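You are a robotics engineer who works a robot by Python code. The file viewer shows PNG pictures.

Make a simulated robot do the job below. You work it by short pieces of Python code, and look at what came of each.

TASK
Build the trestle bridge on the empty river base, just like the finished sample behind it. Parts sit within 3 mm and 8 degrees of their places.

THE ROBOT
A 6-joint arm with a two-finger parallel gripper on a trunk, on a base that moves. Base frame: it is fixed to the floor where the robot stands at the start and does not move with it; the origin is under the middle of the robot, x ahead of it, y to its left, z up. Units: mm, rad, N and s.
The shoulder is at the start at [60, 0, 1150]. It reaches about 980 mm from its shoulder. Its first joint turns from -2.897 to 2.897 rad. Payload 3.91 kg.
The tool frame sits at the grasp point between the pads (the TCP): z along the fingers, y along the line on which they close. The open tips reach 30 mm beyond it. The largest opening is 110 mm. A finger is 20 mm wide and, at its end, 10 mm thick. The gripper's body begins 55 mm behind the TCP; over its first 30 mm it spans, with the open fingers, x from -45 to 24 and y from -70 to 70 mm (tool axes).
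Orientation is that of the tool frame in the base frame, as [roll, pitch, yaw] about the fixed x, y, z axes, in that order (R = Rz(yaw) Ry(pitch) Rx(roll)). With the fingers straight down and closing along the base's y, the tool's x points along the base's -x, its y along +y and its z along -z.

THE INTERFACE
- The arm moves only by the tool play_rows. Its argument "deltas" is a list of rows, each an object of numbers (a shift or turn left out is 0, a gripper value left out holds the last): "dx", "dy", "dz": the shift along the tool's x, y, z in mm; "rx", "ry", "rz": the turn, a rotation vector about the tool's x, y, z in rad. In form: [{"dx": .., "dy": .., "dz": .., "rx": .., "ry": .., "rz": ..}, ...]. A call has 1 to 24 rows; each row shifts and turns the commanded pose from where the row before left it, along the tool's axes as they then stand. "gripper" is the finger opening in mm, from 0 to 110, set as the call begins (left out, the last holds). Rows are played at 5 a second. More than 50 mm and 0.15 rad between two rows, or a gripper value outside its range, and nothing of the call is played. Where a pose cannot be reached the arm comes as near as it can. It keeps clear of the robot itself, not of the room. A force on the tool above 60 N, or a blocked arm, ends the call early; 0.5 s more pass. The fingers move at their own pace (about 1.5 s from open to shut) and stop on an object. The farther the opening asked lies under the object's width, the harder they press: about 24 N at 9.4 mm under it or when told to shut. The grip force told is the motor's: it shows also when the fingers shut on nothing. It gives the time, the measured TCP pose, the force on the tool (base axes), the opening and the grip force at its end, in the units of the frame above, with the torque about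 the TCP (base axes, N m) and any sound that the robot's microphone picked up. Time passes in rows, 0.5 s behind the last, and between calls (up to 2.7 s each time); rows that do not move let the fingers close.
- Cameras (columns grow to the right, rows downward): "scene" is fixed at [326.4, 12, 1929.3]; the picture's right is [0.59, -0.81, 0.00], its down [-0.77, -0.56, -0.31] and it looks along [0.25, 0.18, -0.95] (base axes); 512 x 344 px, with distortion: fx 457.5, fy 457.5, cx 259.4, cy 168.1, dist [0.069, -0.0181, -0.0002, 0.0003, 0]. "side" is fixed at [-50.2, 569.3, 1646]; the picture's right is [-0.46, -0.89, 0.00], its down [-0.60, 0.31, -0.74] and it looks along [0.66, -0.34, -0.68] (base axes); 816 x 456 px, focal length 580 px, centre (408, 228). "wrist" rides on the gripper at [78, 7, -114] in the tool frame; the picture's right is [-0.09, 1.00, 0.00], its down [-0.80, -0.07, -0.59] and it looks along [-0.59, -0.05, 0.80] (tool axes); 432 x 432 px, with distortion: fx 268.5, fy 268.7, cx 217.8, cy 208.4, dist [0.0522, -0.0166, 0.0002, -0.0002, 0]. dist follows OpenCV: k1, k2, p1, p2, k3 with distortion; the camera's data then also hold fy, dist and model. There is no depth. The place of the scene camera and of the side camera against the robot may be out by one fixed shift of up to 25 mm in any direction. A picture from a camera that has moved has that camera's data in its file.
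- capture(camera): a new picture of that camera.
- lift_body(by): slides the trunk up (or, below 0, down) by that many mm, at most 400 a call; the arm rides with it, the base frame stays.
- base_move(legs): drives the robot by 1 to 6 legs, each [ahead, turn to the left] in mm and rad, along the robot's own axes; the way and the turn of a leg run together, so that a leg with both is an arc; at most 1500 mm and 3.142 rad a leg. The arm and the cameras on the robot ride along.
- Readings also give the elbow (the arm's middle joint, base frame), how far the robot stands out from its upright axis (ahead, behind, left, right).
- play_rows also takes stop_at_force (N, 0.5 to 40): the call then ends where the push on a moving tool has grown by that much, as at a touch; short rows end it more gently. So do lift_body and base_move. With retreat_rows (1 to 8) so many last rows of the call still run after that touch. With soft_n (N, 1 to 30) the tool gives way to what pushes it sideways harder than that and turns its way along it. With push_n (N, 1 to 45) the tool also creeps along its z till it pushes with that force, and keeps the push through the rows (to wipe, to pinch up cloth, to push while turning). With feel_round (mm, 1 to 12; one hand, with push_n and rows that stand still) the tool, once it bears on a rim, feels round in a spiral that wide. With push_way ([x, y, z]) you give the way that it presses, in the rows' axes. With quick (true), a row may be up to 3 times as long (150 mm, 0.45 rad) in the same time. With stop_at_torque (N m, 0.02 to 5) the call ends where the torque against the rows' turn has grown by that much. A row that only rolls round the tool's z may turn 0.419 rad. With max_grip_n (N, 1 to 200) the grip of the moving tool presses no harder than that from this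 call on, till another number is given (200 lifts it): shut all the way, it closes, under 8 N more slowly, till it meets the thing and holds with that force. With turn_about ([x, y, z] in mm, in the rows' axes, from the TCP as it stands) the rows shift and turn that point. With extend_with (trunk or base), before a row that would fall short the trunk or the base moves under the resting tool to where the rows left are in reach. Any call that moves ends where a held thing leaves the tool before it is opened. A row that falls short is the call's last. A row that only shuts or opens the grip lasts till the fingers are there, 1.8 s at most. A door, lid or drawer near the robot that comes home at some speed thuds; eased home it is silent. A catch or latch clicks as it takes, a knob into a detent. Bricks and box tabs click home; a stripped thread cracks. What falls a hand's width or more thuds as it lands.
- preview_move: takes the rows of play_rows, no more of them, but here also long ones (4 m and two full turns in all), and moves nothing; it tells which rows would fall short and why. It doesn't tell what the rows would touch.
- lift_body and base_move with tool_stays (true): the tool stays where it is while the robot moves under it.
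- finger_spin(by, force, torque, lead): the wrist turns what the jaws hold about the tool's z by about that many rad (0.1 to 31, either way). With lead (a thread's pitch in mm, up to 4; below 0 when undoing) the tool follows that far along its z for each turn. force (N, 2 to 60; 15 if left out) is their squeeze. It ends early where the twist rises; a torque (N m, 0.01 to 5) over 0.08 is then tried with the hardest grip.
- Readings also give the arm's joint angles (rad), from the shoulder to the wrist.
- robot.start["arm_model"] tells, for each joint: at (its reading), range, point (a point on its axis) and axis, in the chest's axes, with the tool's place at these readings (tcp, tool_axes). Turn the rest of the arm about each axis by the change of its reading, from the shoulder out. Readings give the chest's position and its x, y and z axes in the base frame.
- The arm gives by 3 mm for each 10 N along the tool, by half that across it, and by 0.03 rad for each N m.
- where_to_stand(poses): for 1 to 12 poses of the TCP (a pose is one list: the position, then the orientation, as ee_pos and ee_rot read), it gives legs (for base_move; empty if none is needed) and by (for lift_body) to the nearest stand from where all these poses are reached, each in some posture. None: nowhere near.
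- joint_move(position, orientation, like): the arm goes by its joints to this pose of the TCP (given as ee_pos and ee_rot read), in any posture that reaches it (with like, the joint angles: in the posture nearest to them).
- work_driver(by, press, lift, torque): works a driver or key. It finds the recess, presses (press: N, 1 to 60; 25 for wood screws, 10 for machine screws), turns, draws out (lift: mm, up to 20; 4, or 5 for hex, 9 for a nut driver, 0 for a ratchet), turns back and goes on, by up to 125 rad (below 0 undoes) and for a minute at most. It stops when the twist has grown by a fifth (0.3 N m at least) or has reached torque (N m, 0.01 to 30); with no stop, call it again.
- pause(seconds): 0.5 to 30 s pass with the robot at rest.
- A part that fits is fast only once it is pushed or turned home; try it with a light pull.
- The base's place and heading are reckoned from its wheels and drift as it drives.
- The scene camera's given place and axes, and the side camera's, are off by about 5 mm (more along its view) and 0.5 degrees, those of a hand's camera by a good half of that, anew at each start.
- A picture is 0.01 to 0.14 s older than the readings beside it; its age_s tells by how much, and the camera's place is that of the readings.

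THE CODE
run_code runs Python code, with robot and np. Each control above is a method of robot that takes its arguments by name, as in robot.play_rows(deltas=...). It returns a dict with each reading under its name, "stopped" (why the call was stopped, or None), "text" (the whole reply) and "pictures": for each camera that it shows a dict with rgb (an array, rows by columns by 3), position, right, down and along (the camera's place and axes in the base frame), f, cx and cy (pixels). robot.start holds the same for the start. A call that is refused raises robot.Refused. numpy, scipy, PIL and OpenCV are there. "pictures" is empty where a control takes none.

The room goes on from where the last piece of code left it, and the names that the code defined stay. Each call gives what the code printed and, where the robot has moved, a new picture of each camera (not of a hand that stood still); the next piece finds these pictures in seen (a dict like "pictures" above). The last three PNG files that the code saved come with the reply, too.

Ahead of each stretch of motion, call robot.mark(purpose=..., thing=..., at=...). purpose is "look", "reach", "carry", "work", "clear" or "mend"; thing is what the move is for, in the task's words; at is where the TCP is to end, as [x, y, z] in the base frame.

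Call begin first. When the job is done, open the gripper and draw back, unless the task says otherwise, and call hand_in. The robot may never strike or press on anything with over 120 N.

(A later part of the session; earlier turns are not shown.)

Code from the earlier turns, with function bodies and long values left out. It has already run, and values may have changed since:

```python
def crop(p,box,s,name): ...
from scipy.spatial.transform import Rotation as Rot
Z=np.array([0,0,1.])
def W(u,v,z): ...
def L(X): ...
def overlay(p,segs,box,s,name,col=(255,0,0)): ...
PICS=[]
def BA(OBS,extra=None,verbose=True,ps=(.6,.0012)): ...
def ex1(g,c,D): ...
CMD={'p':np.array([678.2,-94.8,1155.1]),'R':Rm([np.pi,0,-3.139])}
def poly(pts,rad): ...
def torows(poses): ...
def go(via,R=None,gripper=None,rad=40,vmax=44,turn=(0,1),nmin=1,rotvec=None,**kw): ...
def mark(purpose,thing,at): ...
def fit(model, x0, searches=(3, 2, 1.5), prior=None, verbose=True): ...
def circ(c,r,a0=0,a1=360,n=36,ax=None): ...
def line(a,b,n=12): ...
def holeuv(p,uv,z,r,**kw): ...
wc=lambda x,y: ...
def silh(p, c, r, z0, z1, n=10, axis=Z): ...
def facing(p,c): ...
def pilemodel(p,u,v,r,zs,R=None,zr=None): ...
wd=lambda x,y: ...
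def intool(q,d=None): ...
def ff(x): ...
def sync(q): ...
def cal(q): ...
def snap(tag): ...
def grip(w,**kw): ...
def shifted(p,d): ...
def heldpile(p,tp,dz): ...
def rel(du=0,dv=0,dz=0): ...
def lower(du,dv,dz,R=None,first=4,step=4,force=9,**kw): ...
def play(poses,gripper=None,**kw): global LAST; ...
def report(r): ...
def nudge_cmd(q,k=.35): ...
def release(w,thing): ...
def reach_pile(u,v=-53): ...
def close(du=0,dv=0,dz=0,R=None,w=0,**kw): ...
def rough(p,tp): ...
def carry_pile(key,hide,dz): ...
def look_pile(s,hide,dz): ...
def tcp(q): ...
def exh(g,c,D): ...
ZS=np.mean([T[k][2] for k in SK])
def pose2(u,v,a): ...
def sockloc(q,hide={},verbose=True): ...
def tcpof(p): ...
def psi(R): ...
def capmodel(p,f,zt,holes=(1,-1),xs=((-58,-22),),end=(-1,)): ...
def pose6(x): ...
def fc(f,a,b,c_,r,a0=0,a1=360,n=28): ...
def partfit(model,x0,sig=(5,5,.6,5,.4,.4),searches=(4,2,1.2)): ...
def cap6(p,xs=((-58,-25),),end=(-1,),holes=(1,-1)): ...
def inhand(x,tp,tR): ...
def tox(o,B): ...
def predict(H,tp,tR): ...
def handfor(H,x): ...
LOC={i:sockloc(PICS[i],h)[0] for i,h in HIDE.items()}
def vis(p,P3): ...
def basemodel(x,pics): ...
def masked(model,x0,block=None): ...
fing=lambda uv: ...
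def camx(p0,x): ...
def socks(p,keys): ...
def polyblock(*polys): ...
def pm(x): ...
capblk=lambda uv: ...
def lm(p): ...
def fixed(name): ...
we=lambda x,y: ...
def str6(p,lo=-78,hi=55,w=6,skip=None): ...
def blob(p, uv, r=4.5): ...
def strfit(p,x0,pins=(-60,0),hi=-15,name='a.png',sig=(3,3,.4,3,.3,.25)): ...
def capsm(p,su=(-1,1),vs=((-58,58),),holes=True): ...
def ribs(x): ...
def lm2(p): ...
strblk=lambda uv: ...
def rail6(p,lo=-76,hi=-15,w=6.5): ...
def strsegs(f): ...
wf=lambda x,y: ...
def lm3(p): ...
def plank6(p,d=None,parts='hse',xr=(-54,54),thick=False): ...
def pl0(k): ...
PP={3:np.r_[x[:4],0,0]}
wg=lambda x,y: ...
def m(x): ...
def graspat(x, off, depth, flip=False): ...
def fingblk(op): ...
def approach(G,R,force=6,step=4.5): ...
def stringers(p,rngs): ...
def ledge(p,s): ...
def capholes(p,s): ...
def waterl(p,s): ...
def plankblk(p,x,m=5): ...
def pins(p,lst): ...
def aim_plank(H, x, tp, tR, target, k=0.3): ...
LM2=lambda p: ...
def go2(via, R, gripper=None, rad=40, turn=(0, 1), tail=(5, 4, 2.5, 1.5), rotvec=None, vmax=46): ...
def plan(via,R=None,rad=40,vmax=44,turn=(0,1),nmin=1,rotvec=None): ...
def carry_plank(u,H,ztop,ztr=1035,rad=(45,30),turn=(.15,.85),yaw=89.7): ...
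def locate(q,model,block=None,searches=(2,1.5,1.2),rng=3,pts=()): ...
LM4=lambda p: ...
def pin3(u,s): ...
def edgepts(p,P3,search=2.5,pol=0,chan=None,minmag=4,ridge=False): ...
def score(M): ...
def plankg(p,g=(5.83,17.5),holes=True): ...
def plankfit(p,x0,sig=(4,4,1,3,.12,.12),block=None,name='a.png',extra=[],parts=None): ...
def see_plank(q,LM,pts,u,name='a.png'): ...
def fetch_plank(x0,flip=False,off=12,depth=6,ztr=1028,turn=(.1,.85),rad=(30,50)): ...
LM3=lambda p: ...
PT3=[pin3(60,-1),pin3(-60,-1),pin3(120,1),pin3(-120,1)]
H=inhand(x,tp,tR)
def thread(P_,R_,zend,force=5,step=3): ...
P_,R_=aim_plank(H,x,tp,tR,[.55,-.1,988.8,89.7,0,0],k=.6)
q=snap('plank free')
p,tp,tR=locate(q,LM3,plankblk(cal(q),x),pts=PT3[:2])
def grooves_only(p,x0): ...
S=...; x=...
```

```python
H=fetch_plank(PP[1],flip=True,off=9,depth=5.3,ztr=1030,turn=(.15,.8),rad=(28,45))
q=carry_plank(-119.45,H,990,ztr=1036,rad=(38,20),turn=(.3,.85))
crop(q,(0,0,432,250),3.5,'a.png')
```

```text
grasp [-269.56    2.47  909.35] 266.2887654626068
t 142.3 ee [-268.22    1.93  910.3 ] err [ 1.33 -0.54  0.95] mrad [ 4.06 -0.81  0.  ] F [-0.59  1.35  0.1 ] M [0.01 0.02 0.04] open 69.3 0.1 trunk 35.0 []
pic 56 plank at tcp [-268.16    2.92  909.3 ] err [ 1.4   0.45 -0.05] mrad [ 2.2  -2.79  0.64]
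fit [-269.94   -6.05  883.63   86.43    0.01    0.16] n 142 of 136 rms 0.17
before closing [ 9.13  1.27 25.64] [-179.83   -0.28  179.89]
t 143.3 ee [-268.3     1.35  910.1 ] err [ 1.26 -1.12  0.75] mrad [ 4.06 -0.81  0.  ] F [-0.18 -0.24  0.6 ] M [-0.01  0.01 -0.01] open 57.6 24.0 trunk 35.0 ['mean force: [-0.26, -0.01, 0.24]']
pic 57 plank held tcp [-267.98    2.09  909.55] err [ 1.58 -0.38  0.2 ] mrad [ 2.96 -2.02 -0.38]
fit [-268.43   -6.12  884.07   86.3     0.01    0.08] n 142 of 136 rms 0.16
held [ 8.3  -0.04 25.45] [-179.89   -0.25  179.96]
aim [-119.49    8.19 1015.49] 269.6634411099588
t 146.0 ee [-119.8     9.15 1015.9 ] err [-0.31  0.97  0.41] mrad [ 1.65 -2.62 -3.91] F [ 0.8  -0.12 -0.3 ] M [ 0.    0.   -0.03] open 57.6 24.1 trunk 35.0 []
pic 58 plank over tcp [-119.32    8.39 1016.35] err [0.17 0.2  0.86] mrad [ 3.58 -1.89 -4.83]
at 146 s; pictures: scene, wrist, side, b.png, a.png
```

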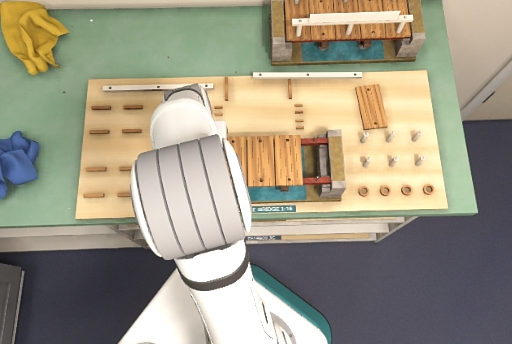

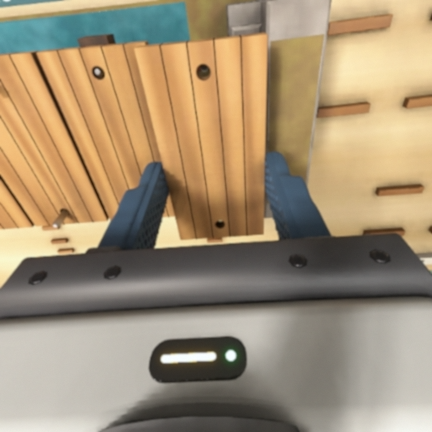

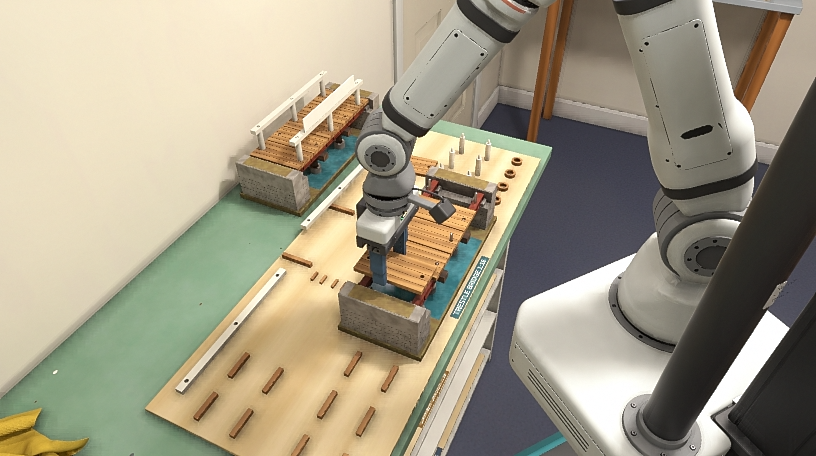

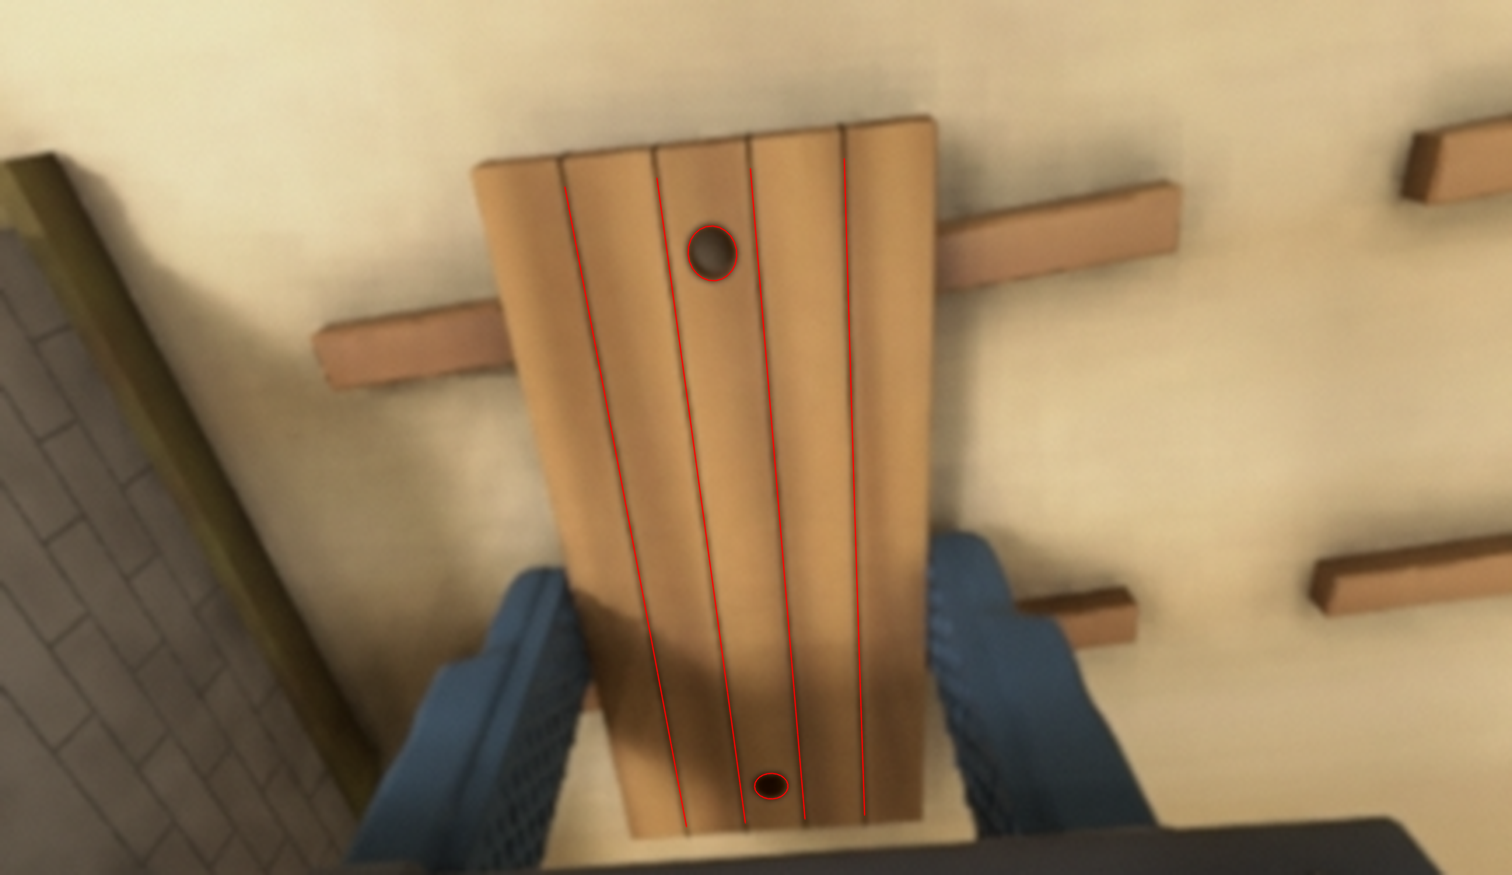

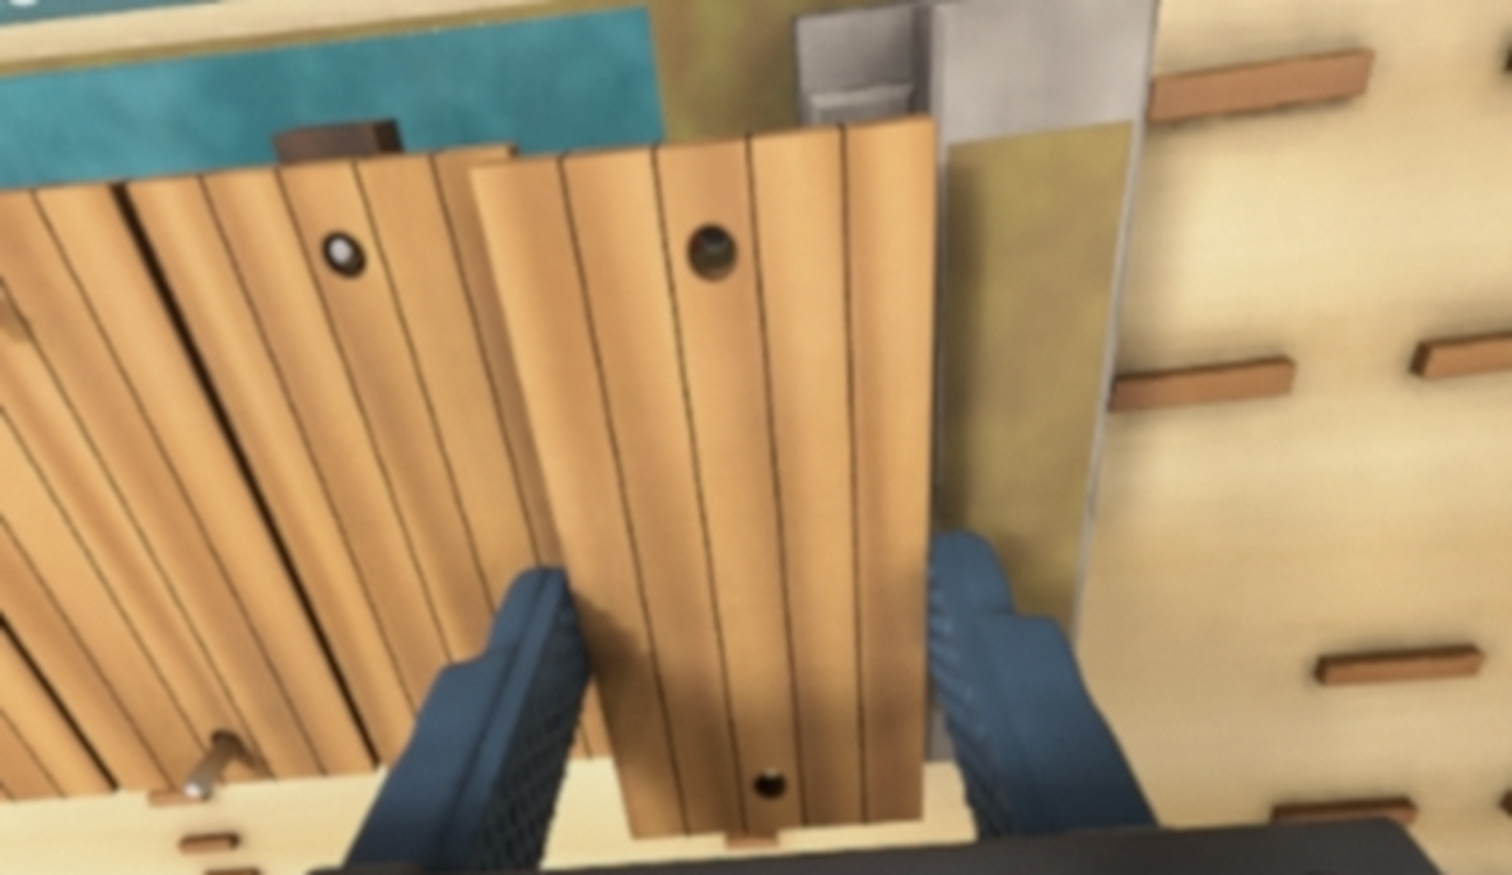

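```python
LOC[55]=p;DECK={}
for u in(-60,0,60):
    x0=np.array([u+.6,0,962,89.7,0,0]);mm=masked(lambda x:plankg(p,(5.9,17.62),holes=False)(pose6(x))+[(p,line(pose6(x)(-57.95,-25,0),pose6(x)(-57.95,25,0),14),dict(chan=[1,0,0],minmag=15))],x0,fingblk(69))
    DECK[u]=fit(mm,x0,searches=(2,1.2),prior=lambda x:.3*(x-x0)/np.array([3,3,.02,3,.01,.01]))
def deck(p,us,ends=True):
    M=[]
    for u in us:
        f=pose6(DECK[u]);M+=plankg(p,(5.9,17.62),holes=False)(f)
        if ends:M+=[(p,line(f(s*57.95,-25,0),f(s*57.95,25,0),12),dict(chan=[1,0,0] if s<0 else [0,0,1],minmag=15)) for s in(-1,1)]
    return M
def waterfront(p):return [(p,line(W(-100,-72.47,882.13),W(100,-72.47,882.13),40),dict(chan=[1,0,-1],minmag=12))]+[(p,line(W(s*105.08,-70,882.13),W(s*105.08,-55,882.13),8),dict(chan=[1,0,-1],minmag=12)) for s in(1,-1)]
LM1=lambda p:deck(p,(-60,0))+waterfront(p)+[(p,line(W(-136,-67.98,935.96),W(-149,-67.98,935.96),6),dict(chan=[0,0,1],minmag=10)),(p,line(W(-134.13,-66,935.96),W(-134.13,-58,935.96),6),dict(chan=[0,0,1],minmag=10))]
p,tp,tR,x=see_plank(q:=PICS[58],LM1,[pin3(-60,-1)],-120);H=inhand(x,tp,tR);pins(p,[(0,1)])
```

```text
fit [-60.02  -0.03 962.    89.44   0.    -0.  ] n 74 of 71 rms 0.18
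fit [  0.82  -0.19 962.    89.72  -0.     0.  ] n 106 of 102 rms 0.14
fit [ 61.49  -0.09 962.    89.76  -0.     0.  ] n 63 of 60 rms 0.19
fit [-0.78  0.38 -0.81 -2.8  -2.69 -0.46] n 194 of 171 rms 0.21
pin res [-0.45  0.26]
tcp [-119.77    8.45 1015.35] 269.36211601464885 cmd [-119.49    8.19 1015.49]
fit [-119.66    0.34  989.87   89.39   -0.24    0.05] n 139 of 136 rms 0.16
holes - pins [-0.41  0.64] [0.07 0.23] bottom 981.9172311033981 981.8289514240615
pins {(0, 1): array([-0.46, 45.27])}
at 146 s; pictures: a.png
```

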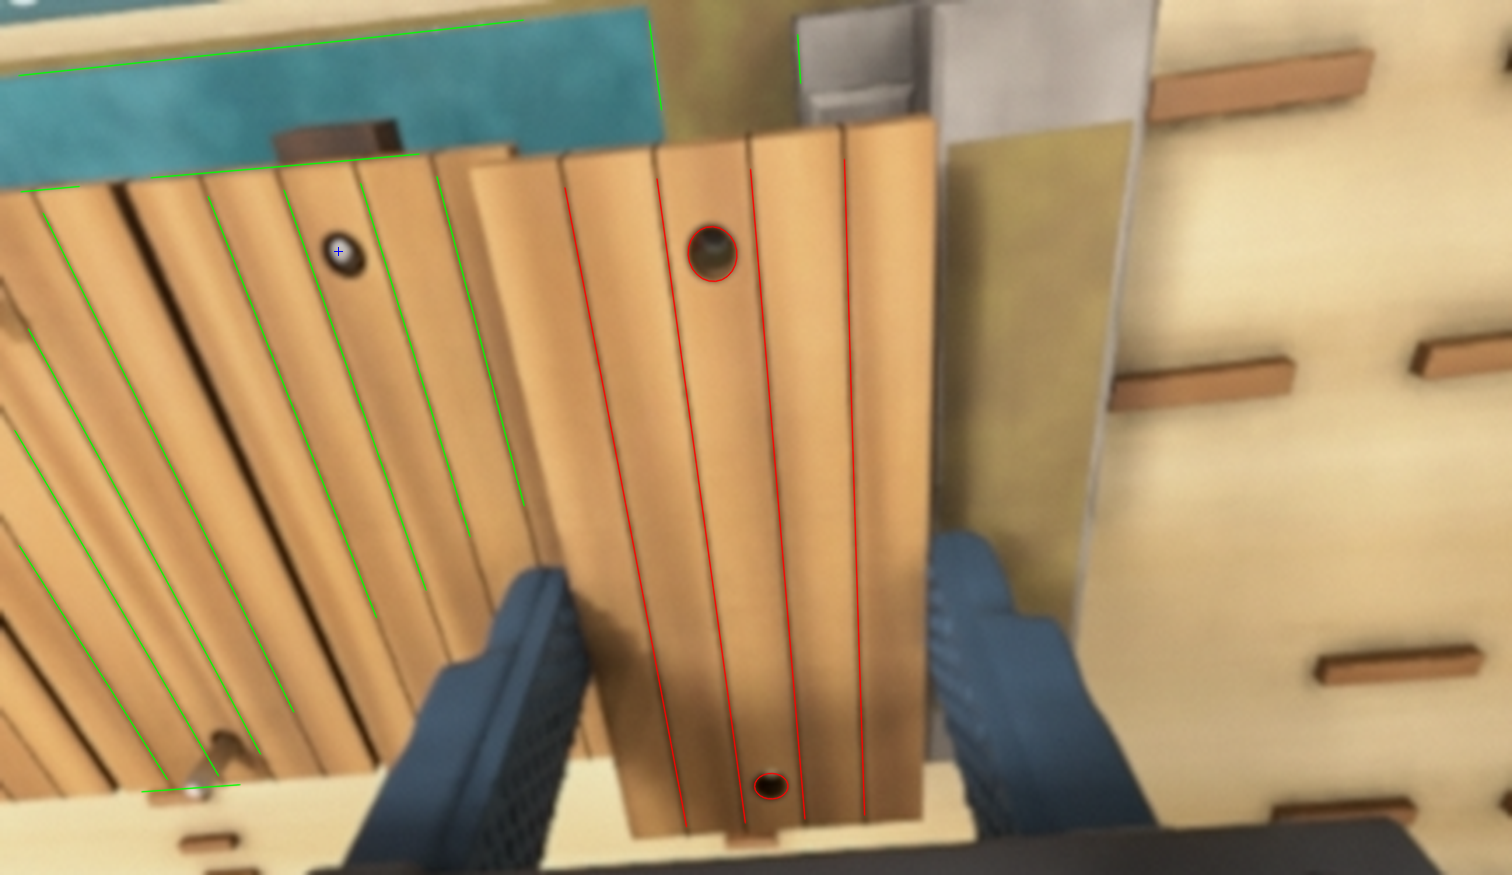

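```python
P_,R_=aim_plank(H,x,tp,tR,[-119.65,-.1,989,89.55,0,0],k=.6);print(L(P_))
thread(P_,R_,994.4)
q=snap('plank in');p,tp,tR,x=see_plank(q,LM1,[pin3(-60,-1)],-120)
```

```text
[-119.51    7.83 1014.57]
t 148.2 ee [-118.97    6.98  995.4 ] err [ 0.54 -0.85  1.  ] mrad [-1.72 -3.55 -3.07] F [-1.15 -0.5  -0.3 ] M [ 0.02  0.01 -0.02] open 57.6 24.0 trunk 35.0 []
pic 59 plank in tcp [-118.56    7.24  995.83] err [ 0.95 -0.59  1.43] mrad [ 0.56 -4.68 -3.82]
fit [-0.82  0.18 -0.33 -0.73 -1.11 -1.28] n 174 of 151 rms 0.24
pin res [-0.63  0.19]
tcp [-119.15    7.33  995.45] 269.3827090717371 cmd [-119.51    7.83  994.4 ]
fit [-119.07   -0.93  970.03   89.43   -0.21   -0.18] n 129 of 136 rms 0.19
holes - pins [ 0.2 -0.6] [ 0.61 -1.01] bottom 961.890007631009 962.1769744699426
at 148 s; pictures: scene, wrist, side, a.png
```

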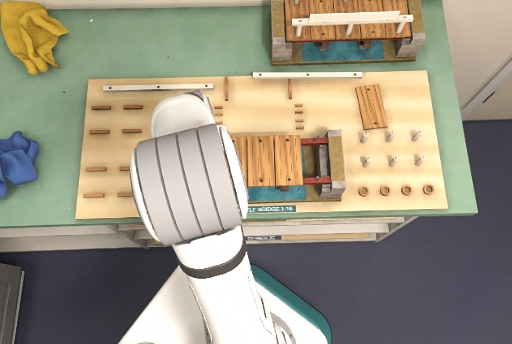

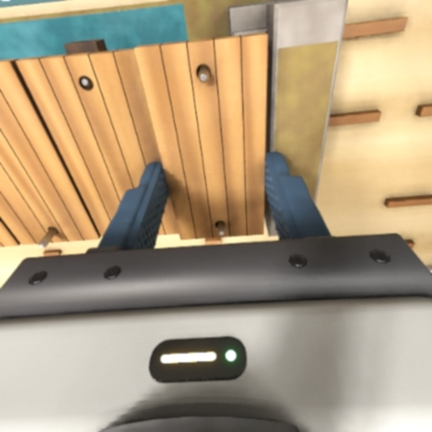

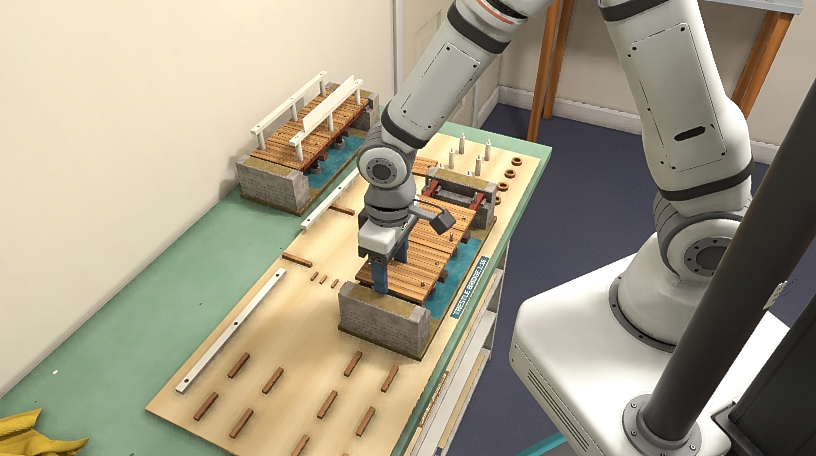

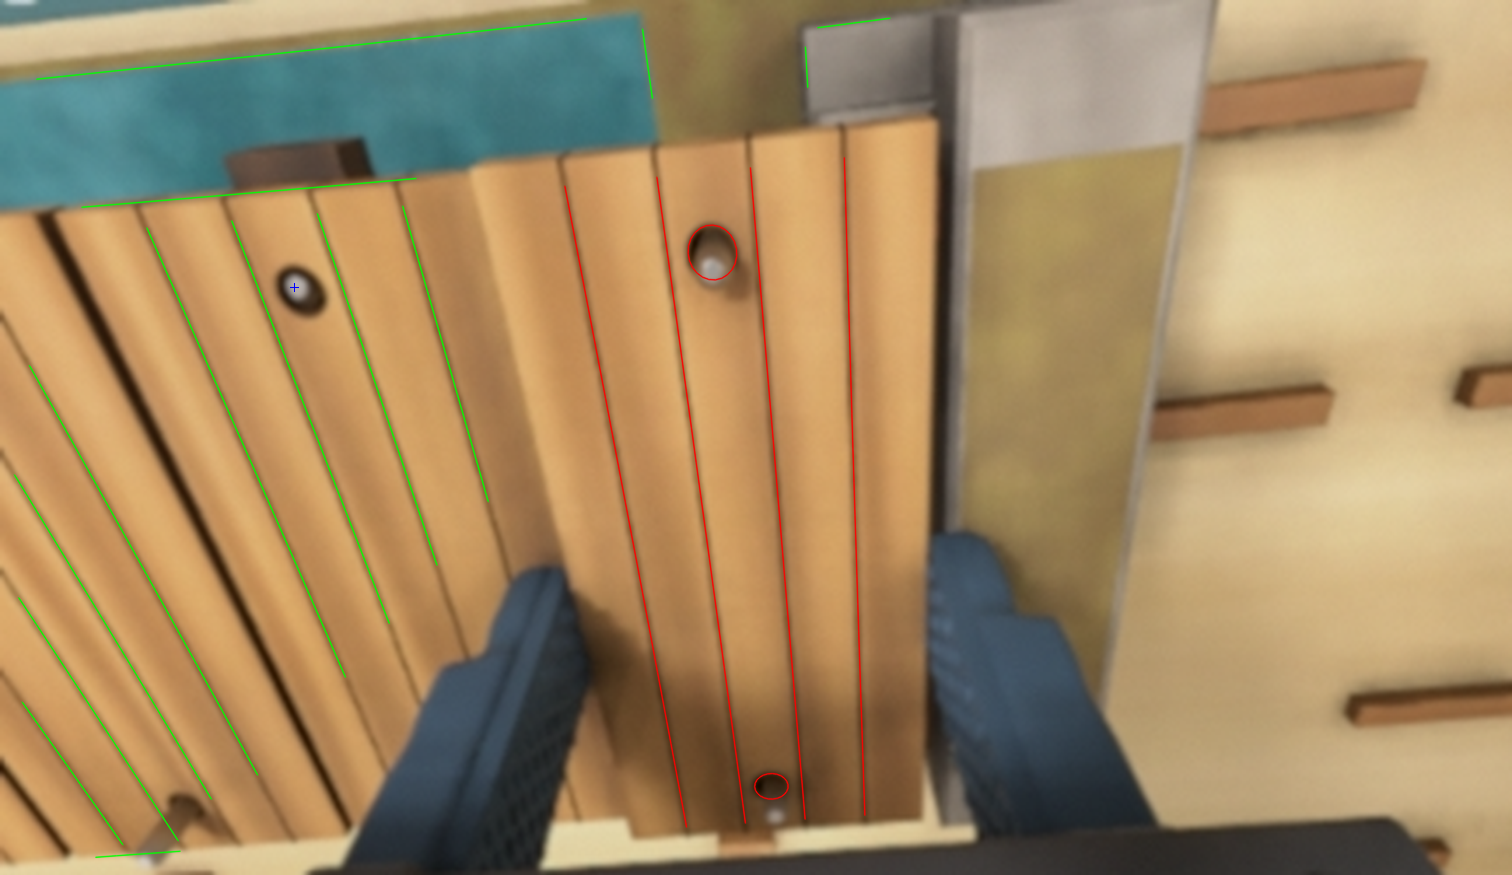

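```python
play([(rel(-.6,.5,-.6),CMD['R']),(rel(-.6,.5,-1.2),CMD['R'])],stop_at_force=4)
release(69,'deck plank')
q=snap('plank free');p,tp,tR=locate(q,LM1,plankblk(cal(q),x),pts=[pin3(-60,-1)]);LOC['L']=p
x,S=grooves_only(p,[-119.5,0,962,89.6,0,0]);overlay(p,S+p['segs'],(0,0,432,250),3.5,'a.png');DECK[-120]=x
```

```text
t 149.0 ee [-120.99    7.8   994.4 ] err [-0.88 -0.53  1.2 ] mrad [-0.73 -4.55 -4.08] F [-0.66  0.13  0.2 ] M [ 0.01 -0.02 -0.04] open 57.6 23.9 trunk 35.0 []
t 149.5 ee [-120.93    7.88  994.4 ] err [-0.82 -0.45  1.2 ] mrad [ 1.25 -6.57 -4.1 ] F [-0.88  0.18  0.  ] M [-0.01  0.02  0.  ] open 69.3 0.0 trunk 35.0 ['mean force: [-0.16, 0.05, 0.18]']
pic 60 plank free tcp [-119.85    8.31  993.1 ] err [ 0.26 -0.02 -0.1 ] mrad [ 0.4  -3.27 -2.85]
fit [-0.98 -0.51  0.74 -0.26 -3.39 -2.45] n 158 of 135 rms 0.22
pin res [-0.42  0.31]
fit [-119.99   -0.52  961.98   89.7     0.21    0.09] n 105 of 102 rms 0.13
at 150 s; pictures: scene, wrist, side, a.png
```

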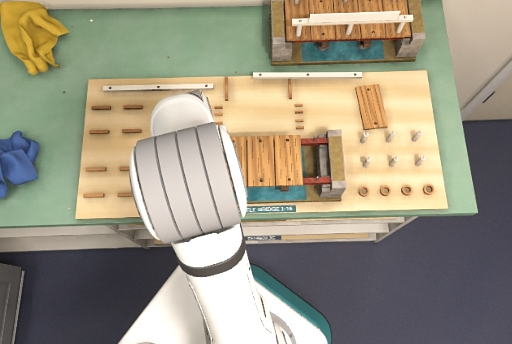

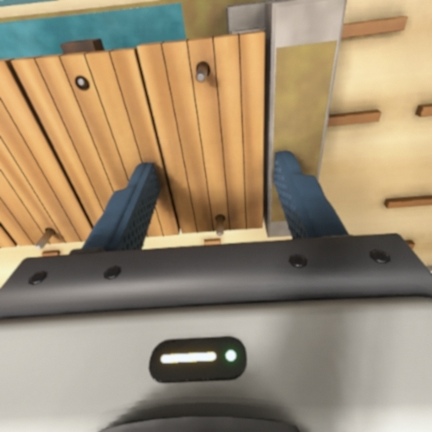

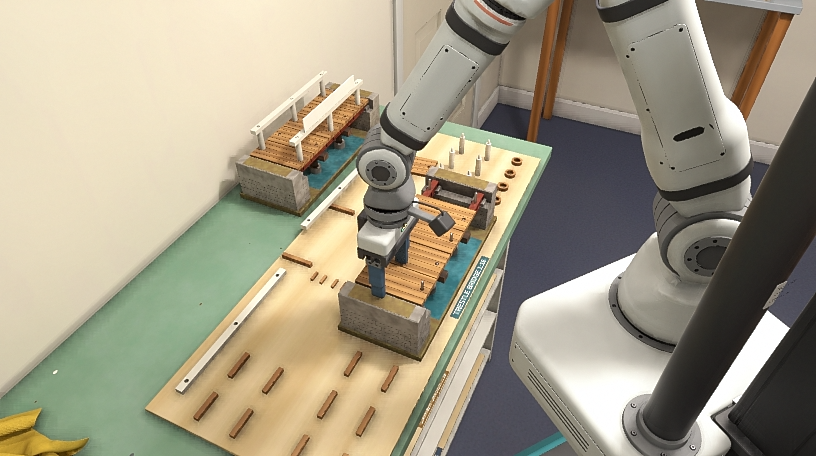

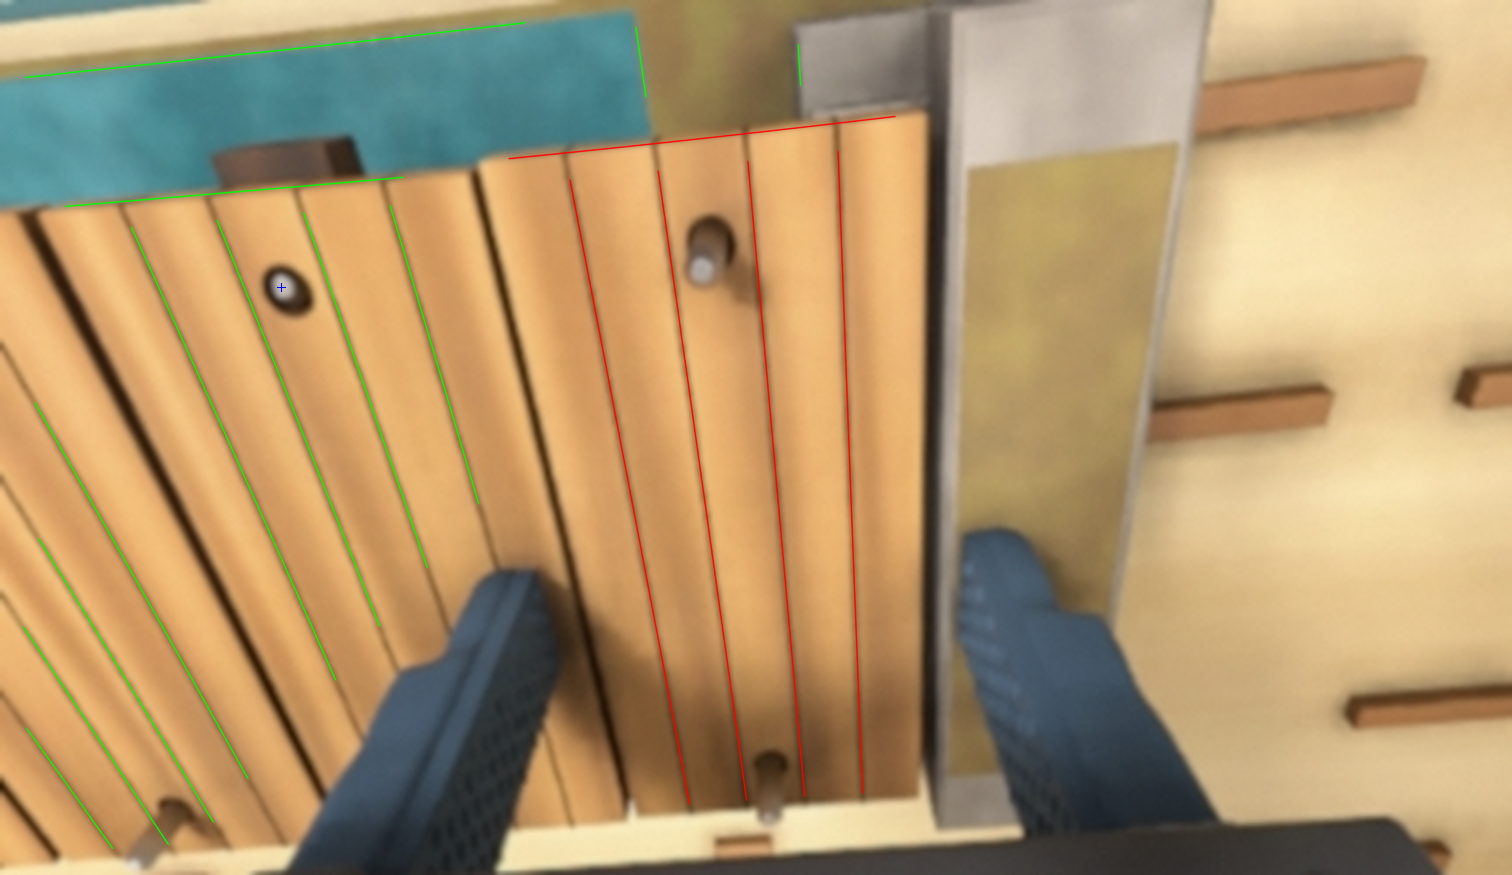

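```python
H=fetch_plank(PP[5],flip=True,off=11,depth=5.6,ztr=1030,turn=(.15,.8),rad=(18,50))
q=carry_plank(120.65,H,990,ztr=1038,rad=(40,20),turn=(.3,.85))
LM5=lambda p:deck(p,(60,0))+waterfront(p)+[(p,line(W(136,-67.98,935.96),W(149,-67.98,935.96),6),dict(chan=[0,0,1],minmag=10)),(p,line(W(134.13,-66,935.96),W(134.13,-58,935.96),6),dict(chan=[0,0,1],minmag=10))]
p,tp,tR,x=see_plank(q,LM5,[pin3(60,-1)],120);H=inhand(x,tp,tR)
```

```text
grasp [278.55 172.66 900.49] 275.4038987595724
t 153.6 ee [279.77 172.3  901.2 ] err [ 1.22 -0.37  0.71] mrad [ 2.17 -1.44 -2.09] F [-0.02  0.14  1.  ] M [-0.03 -0.02 -0.02] open 69.3 0.1 trunk 35.0 []
pic 61 plank at tcp [280.63 172.87 901.98] err [2.07 0.21 1.48] mrad [ 4.84 -0.51 -4.38]
fit [280.68 163.28 876.14  95.19  -0.01   0.12] n 142 of 136 rms 0.16
before closing [ 9.68  0.83 25.79] [-179.95   -0.4   179.97]
t 154.8 ee [280.18 172.99 901.3 ] err [1.63 0.32 0.81] mrad [ 2.17 -1.44 -2.09] F [ 0.57 -0.57  0.1 ] M [0.01 0.01 0.03] open 57.4 23.8 trunk 35.0 ['mean force: [-0.16, -0.01, 0.0]']
pic 62 plank held tcp [279.82 172.57 902.03] err [ 1.27 -0.09  1.54] mrad [ 1.72 -1.16 -2.35]
fit [280.8  162.8  876.34  95.24  -0.     0.25] n 142 of 136 rms 0.17
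held [ 9.87 -0.04 25.67] [-179.93   -0.34 -179.97]
aim [ 120.62    9.71 1015.73] 269.7309510815369
t 157.9 ee [ 120.71   10.06 1016.8 ] err [0.09 0.35 1.07] mrad [-1.02 -5.39 -1.1 ] F [-0.81  0.26 -0.2 ] M [0.01 0.01 0.03] open 57.4 24.4 trunk 35.0 []
pic 63 plank over tcp [ 120.89    9.44 1016.34] err [ 0.27 -0.28  0.61] mrad [-3.43 -4.32 -1.02]
fit [ 0.4   0.42  0.4   0.04 -1.19 -0.94] n 190 of 165 rms 0.2
pin res [ 0.65 -0.03]
tcp [ 121.5     9.86 1016.76] 269.6199700041174 cmd [ 120.62    9.71 1015.73]
fit [121.65   0.02 991.1   89.59  -0.3    0.3 ] n 139 of 136 rms 0.15
holes - pins [1.07 0.29] [ 1.22 -0.12] bottom 983.3402385651809 982.864994734076
at 158 s; pictures: scene, wrist, side, b.png, a.png
```

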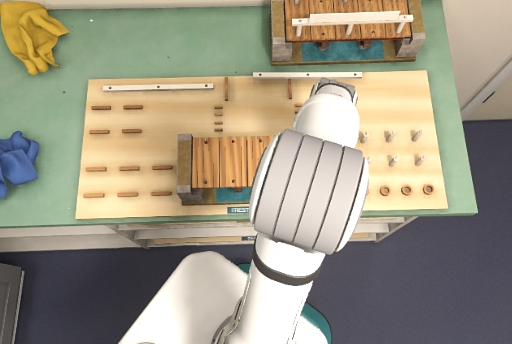

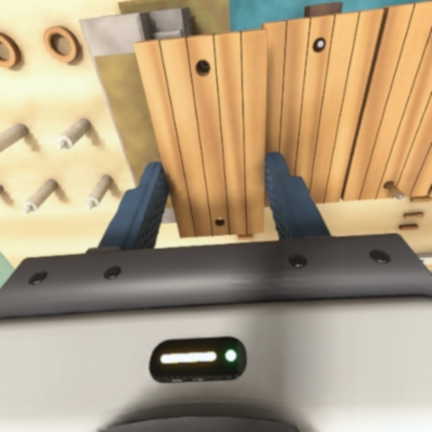

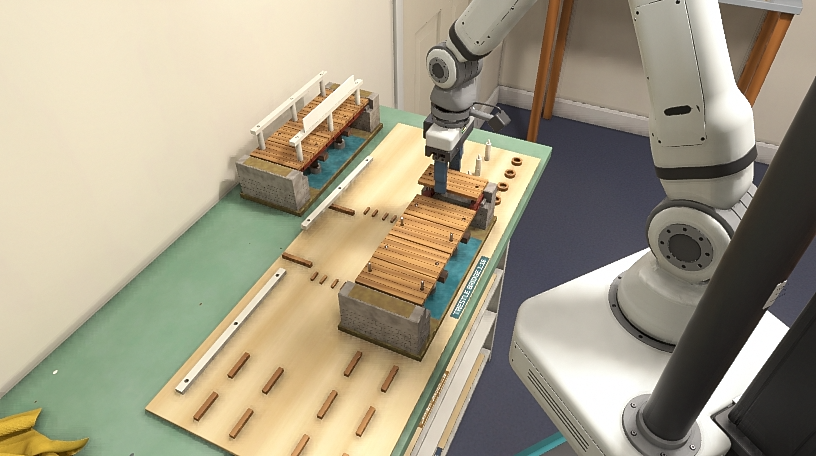

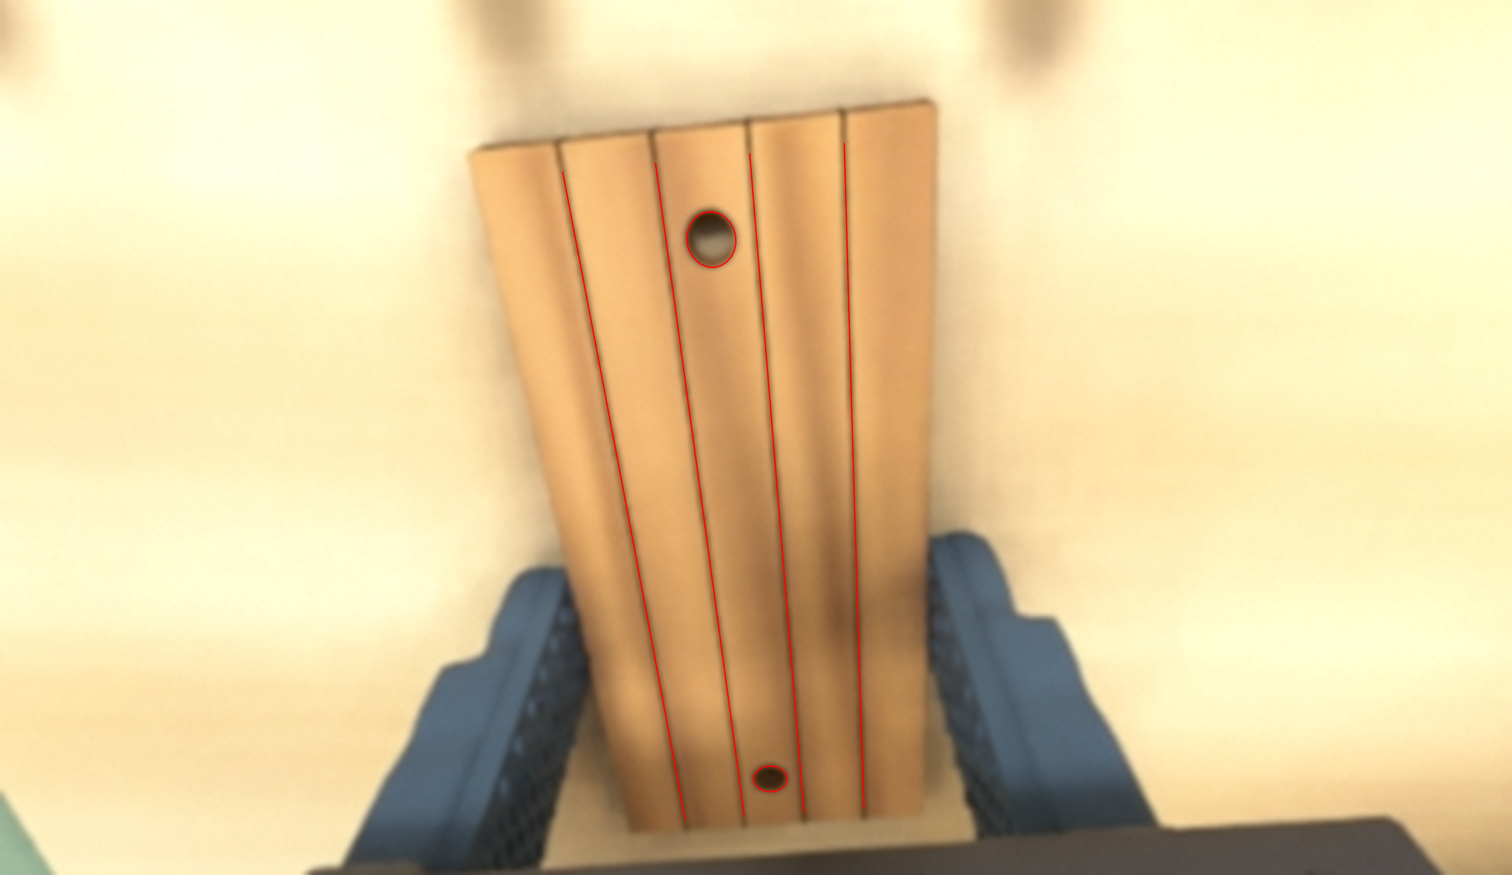

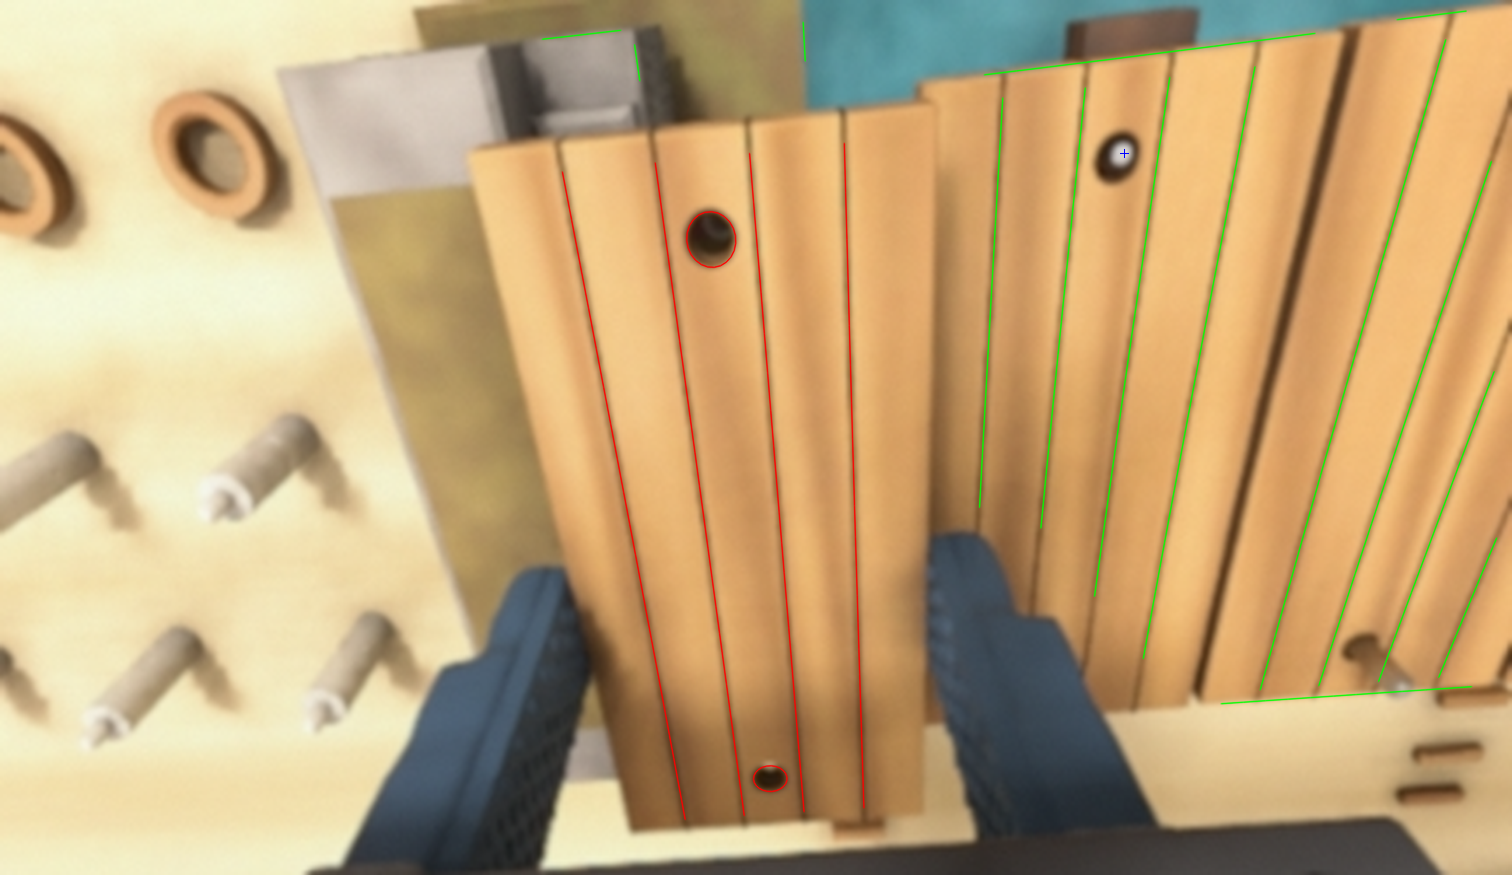

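```python
P_,R_=aim_plank(H,x,tp,tR,[121.05,-.1,989,89.7,0,0],k=.7);print(L(P_))
thread(P_,R_,993.4)
q=snap('plank in');p,tp,tR,x=see_plank(q,LM5,[pin3(60,-1)],120)
```

```text
[ 120.4     9.5  1013.99]
t 160.1 ee [120.87   9.93 993.1 ] err [ 0.47  0.44 -0.3 ] mrad [ 0.49 -6.79  0.  ] F [ 0.25 -0.33  0.3 ] M [-0.04  0.03  0.01] open 57.4 24.6 trunk 35.0 []
pic 64 plank in tcp [119.98   9.75 993.78] err [-0.41  0.25  0.38] mrad [ 2.5  -6.34 -1.48]
fit [ 1.16 -0.21  0.41 -0.57 -0.85 -1.55] n 160 of 135 rms 0.27
pin res [ 0.75 -0.03]
tcp [121.37   9.46 994.16] 269.6109124525162 cmd [120.4   9.5 993.4]
fit [121.47  -0.33 968.52  89.59  -0.27  -0.43] n 130 of 136 rms 0.19
holes - pins [0.88 0.03] [ 1.04 -0.37] bottom 960.1696220907339 960.8678455743946
at 160 s; pictures: scene, wrist, side, a.png
```

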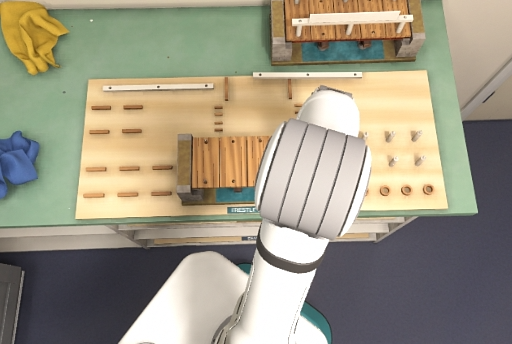

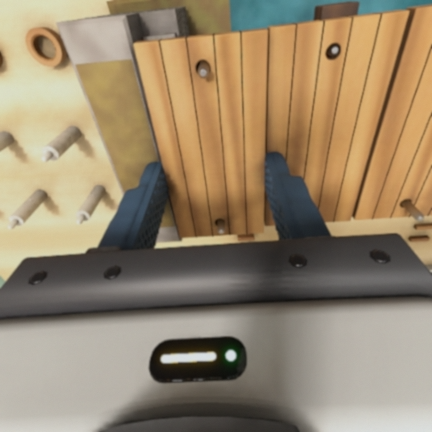

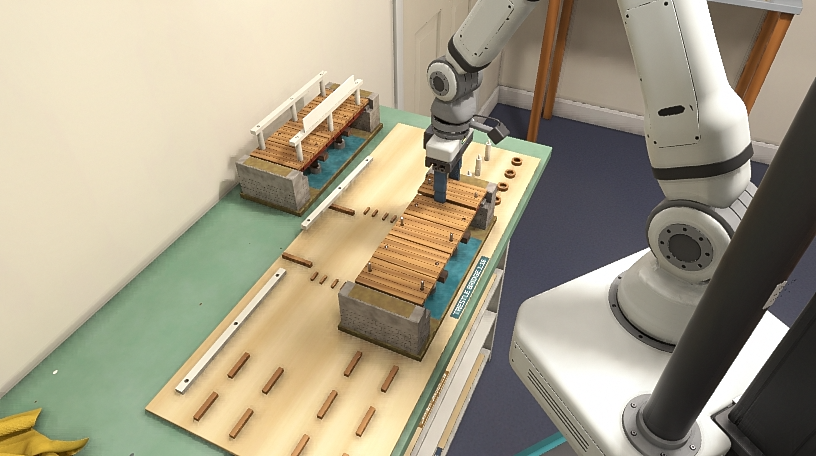

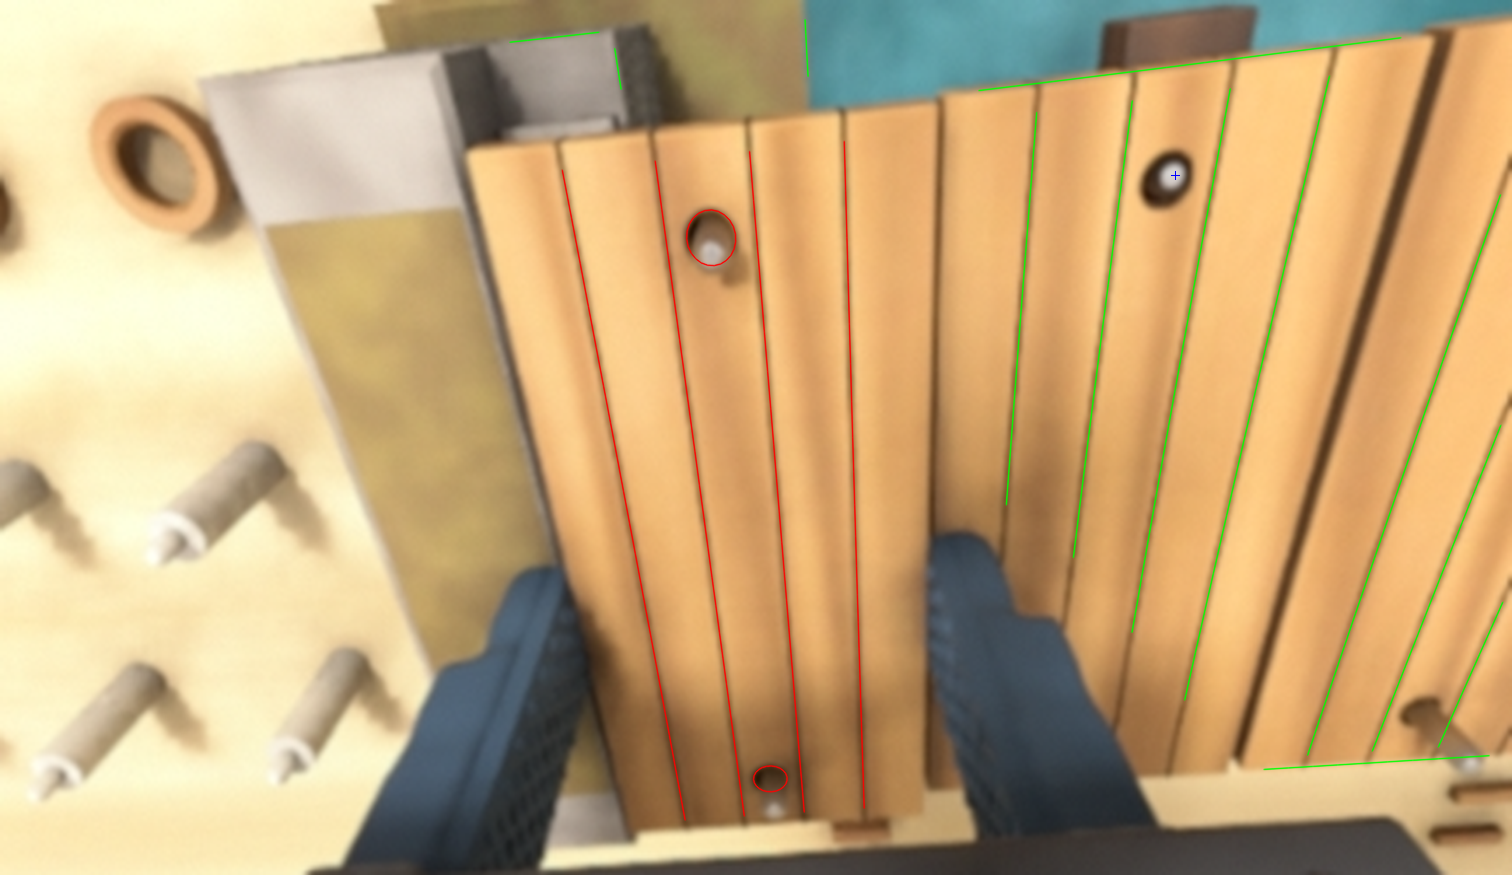

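```python
LOC[63]=locate(PICS[63],LM5,plankblk(cal(PICS[63]),predict(H,*tcp(PICS[63]))),pts=[pin3(60,-1)])[0]
release(69,'deck plank')
q=snap('plank free');p,tp,tR=locate(q,LM5,plankblk(cal(q),x),pts=[pin3(60,-1)]);LOC['R']=p
x,S=grooves_only(p,[121,0,962,89.6,0,0]);DECK[120]=x
overlay(p,S+p['segs'],(0,0,432,250),3.5,'a.png')
p21=cal(PICS[21]);p21=shifted(p21,[341.8-343.15,48.75-49.67,0])
POSTS=[(u,v) for v in(11,73) for u in(247.5,309.5,371.5)]
def postsegs(pp,u,v,zs=912,r=5.75):
    c_=W(u,v,0);return [circ(W(u,v,zs),r),circ(W(u,v,868.3),r),circ(W(u,v,921.5),1.2)]
overlay(p21,sum([postsegs(p21,*a) for a in POSTS],[]),(100,60,432,250),5,'b.png')
overlay(p,sum([postsegs(p,*a) for a in POSTS],[]),(0,110,120,240),8,'c.png');
```

```text
fit [ 0.4   0.42  0.4   0.04 -1.19 -0.94] n 190 of 165 rms 0.2
pin res [ 0.65 -0.03]
t 160.7 ee [121.01   9.95 993.2 ] err [ 0.61  0.45 -0.2 ] mrad [ 1.49 -6.8   0.  ] F [-0.47  0.37  0.3 ] M [ 0.04 -0.    0.04] open 69.4 0.0 trunk 35.0 ['mean force: [0.17, 0.24, -0.4]']
pic 65 plank free tcp [120.07   9.73 993.81] err [-0.33  0.23  0.41] mrad [ 2.83 -6.3  -1.6 ]
fit [ 3.05 -0.59 -0.    1.4  -0.02 -0.99] n 113 of 134 rms 1.38
pin res [ 4.57 -0.09]
fit [123.21  -0.36 961.94  89.83  -0.     0.11] n 105 of 102 rms 0.14
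at 161 s; pictures: scene, wrist, side, a.png, b.png, c.png
```

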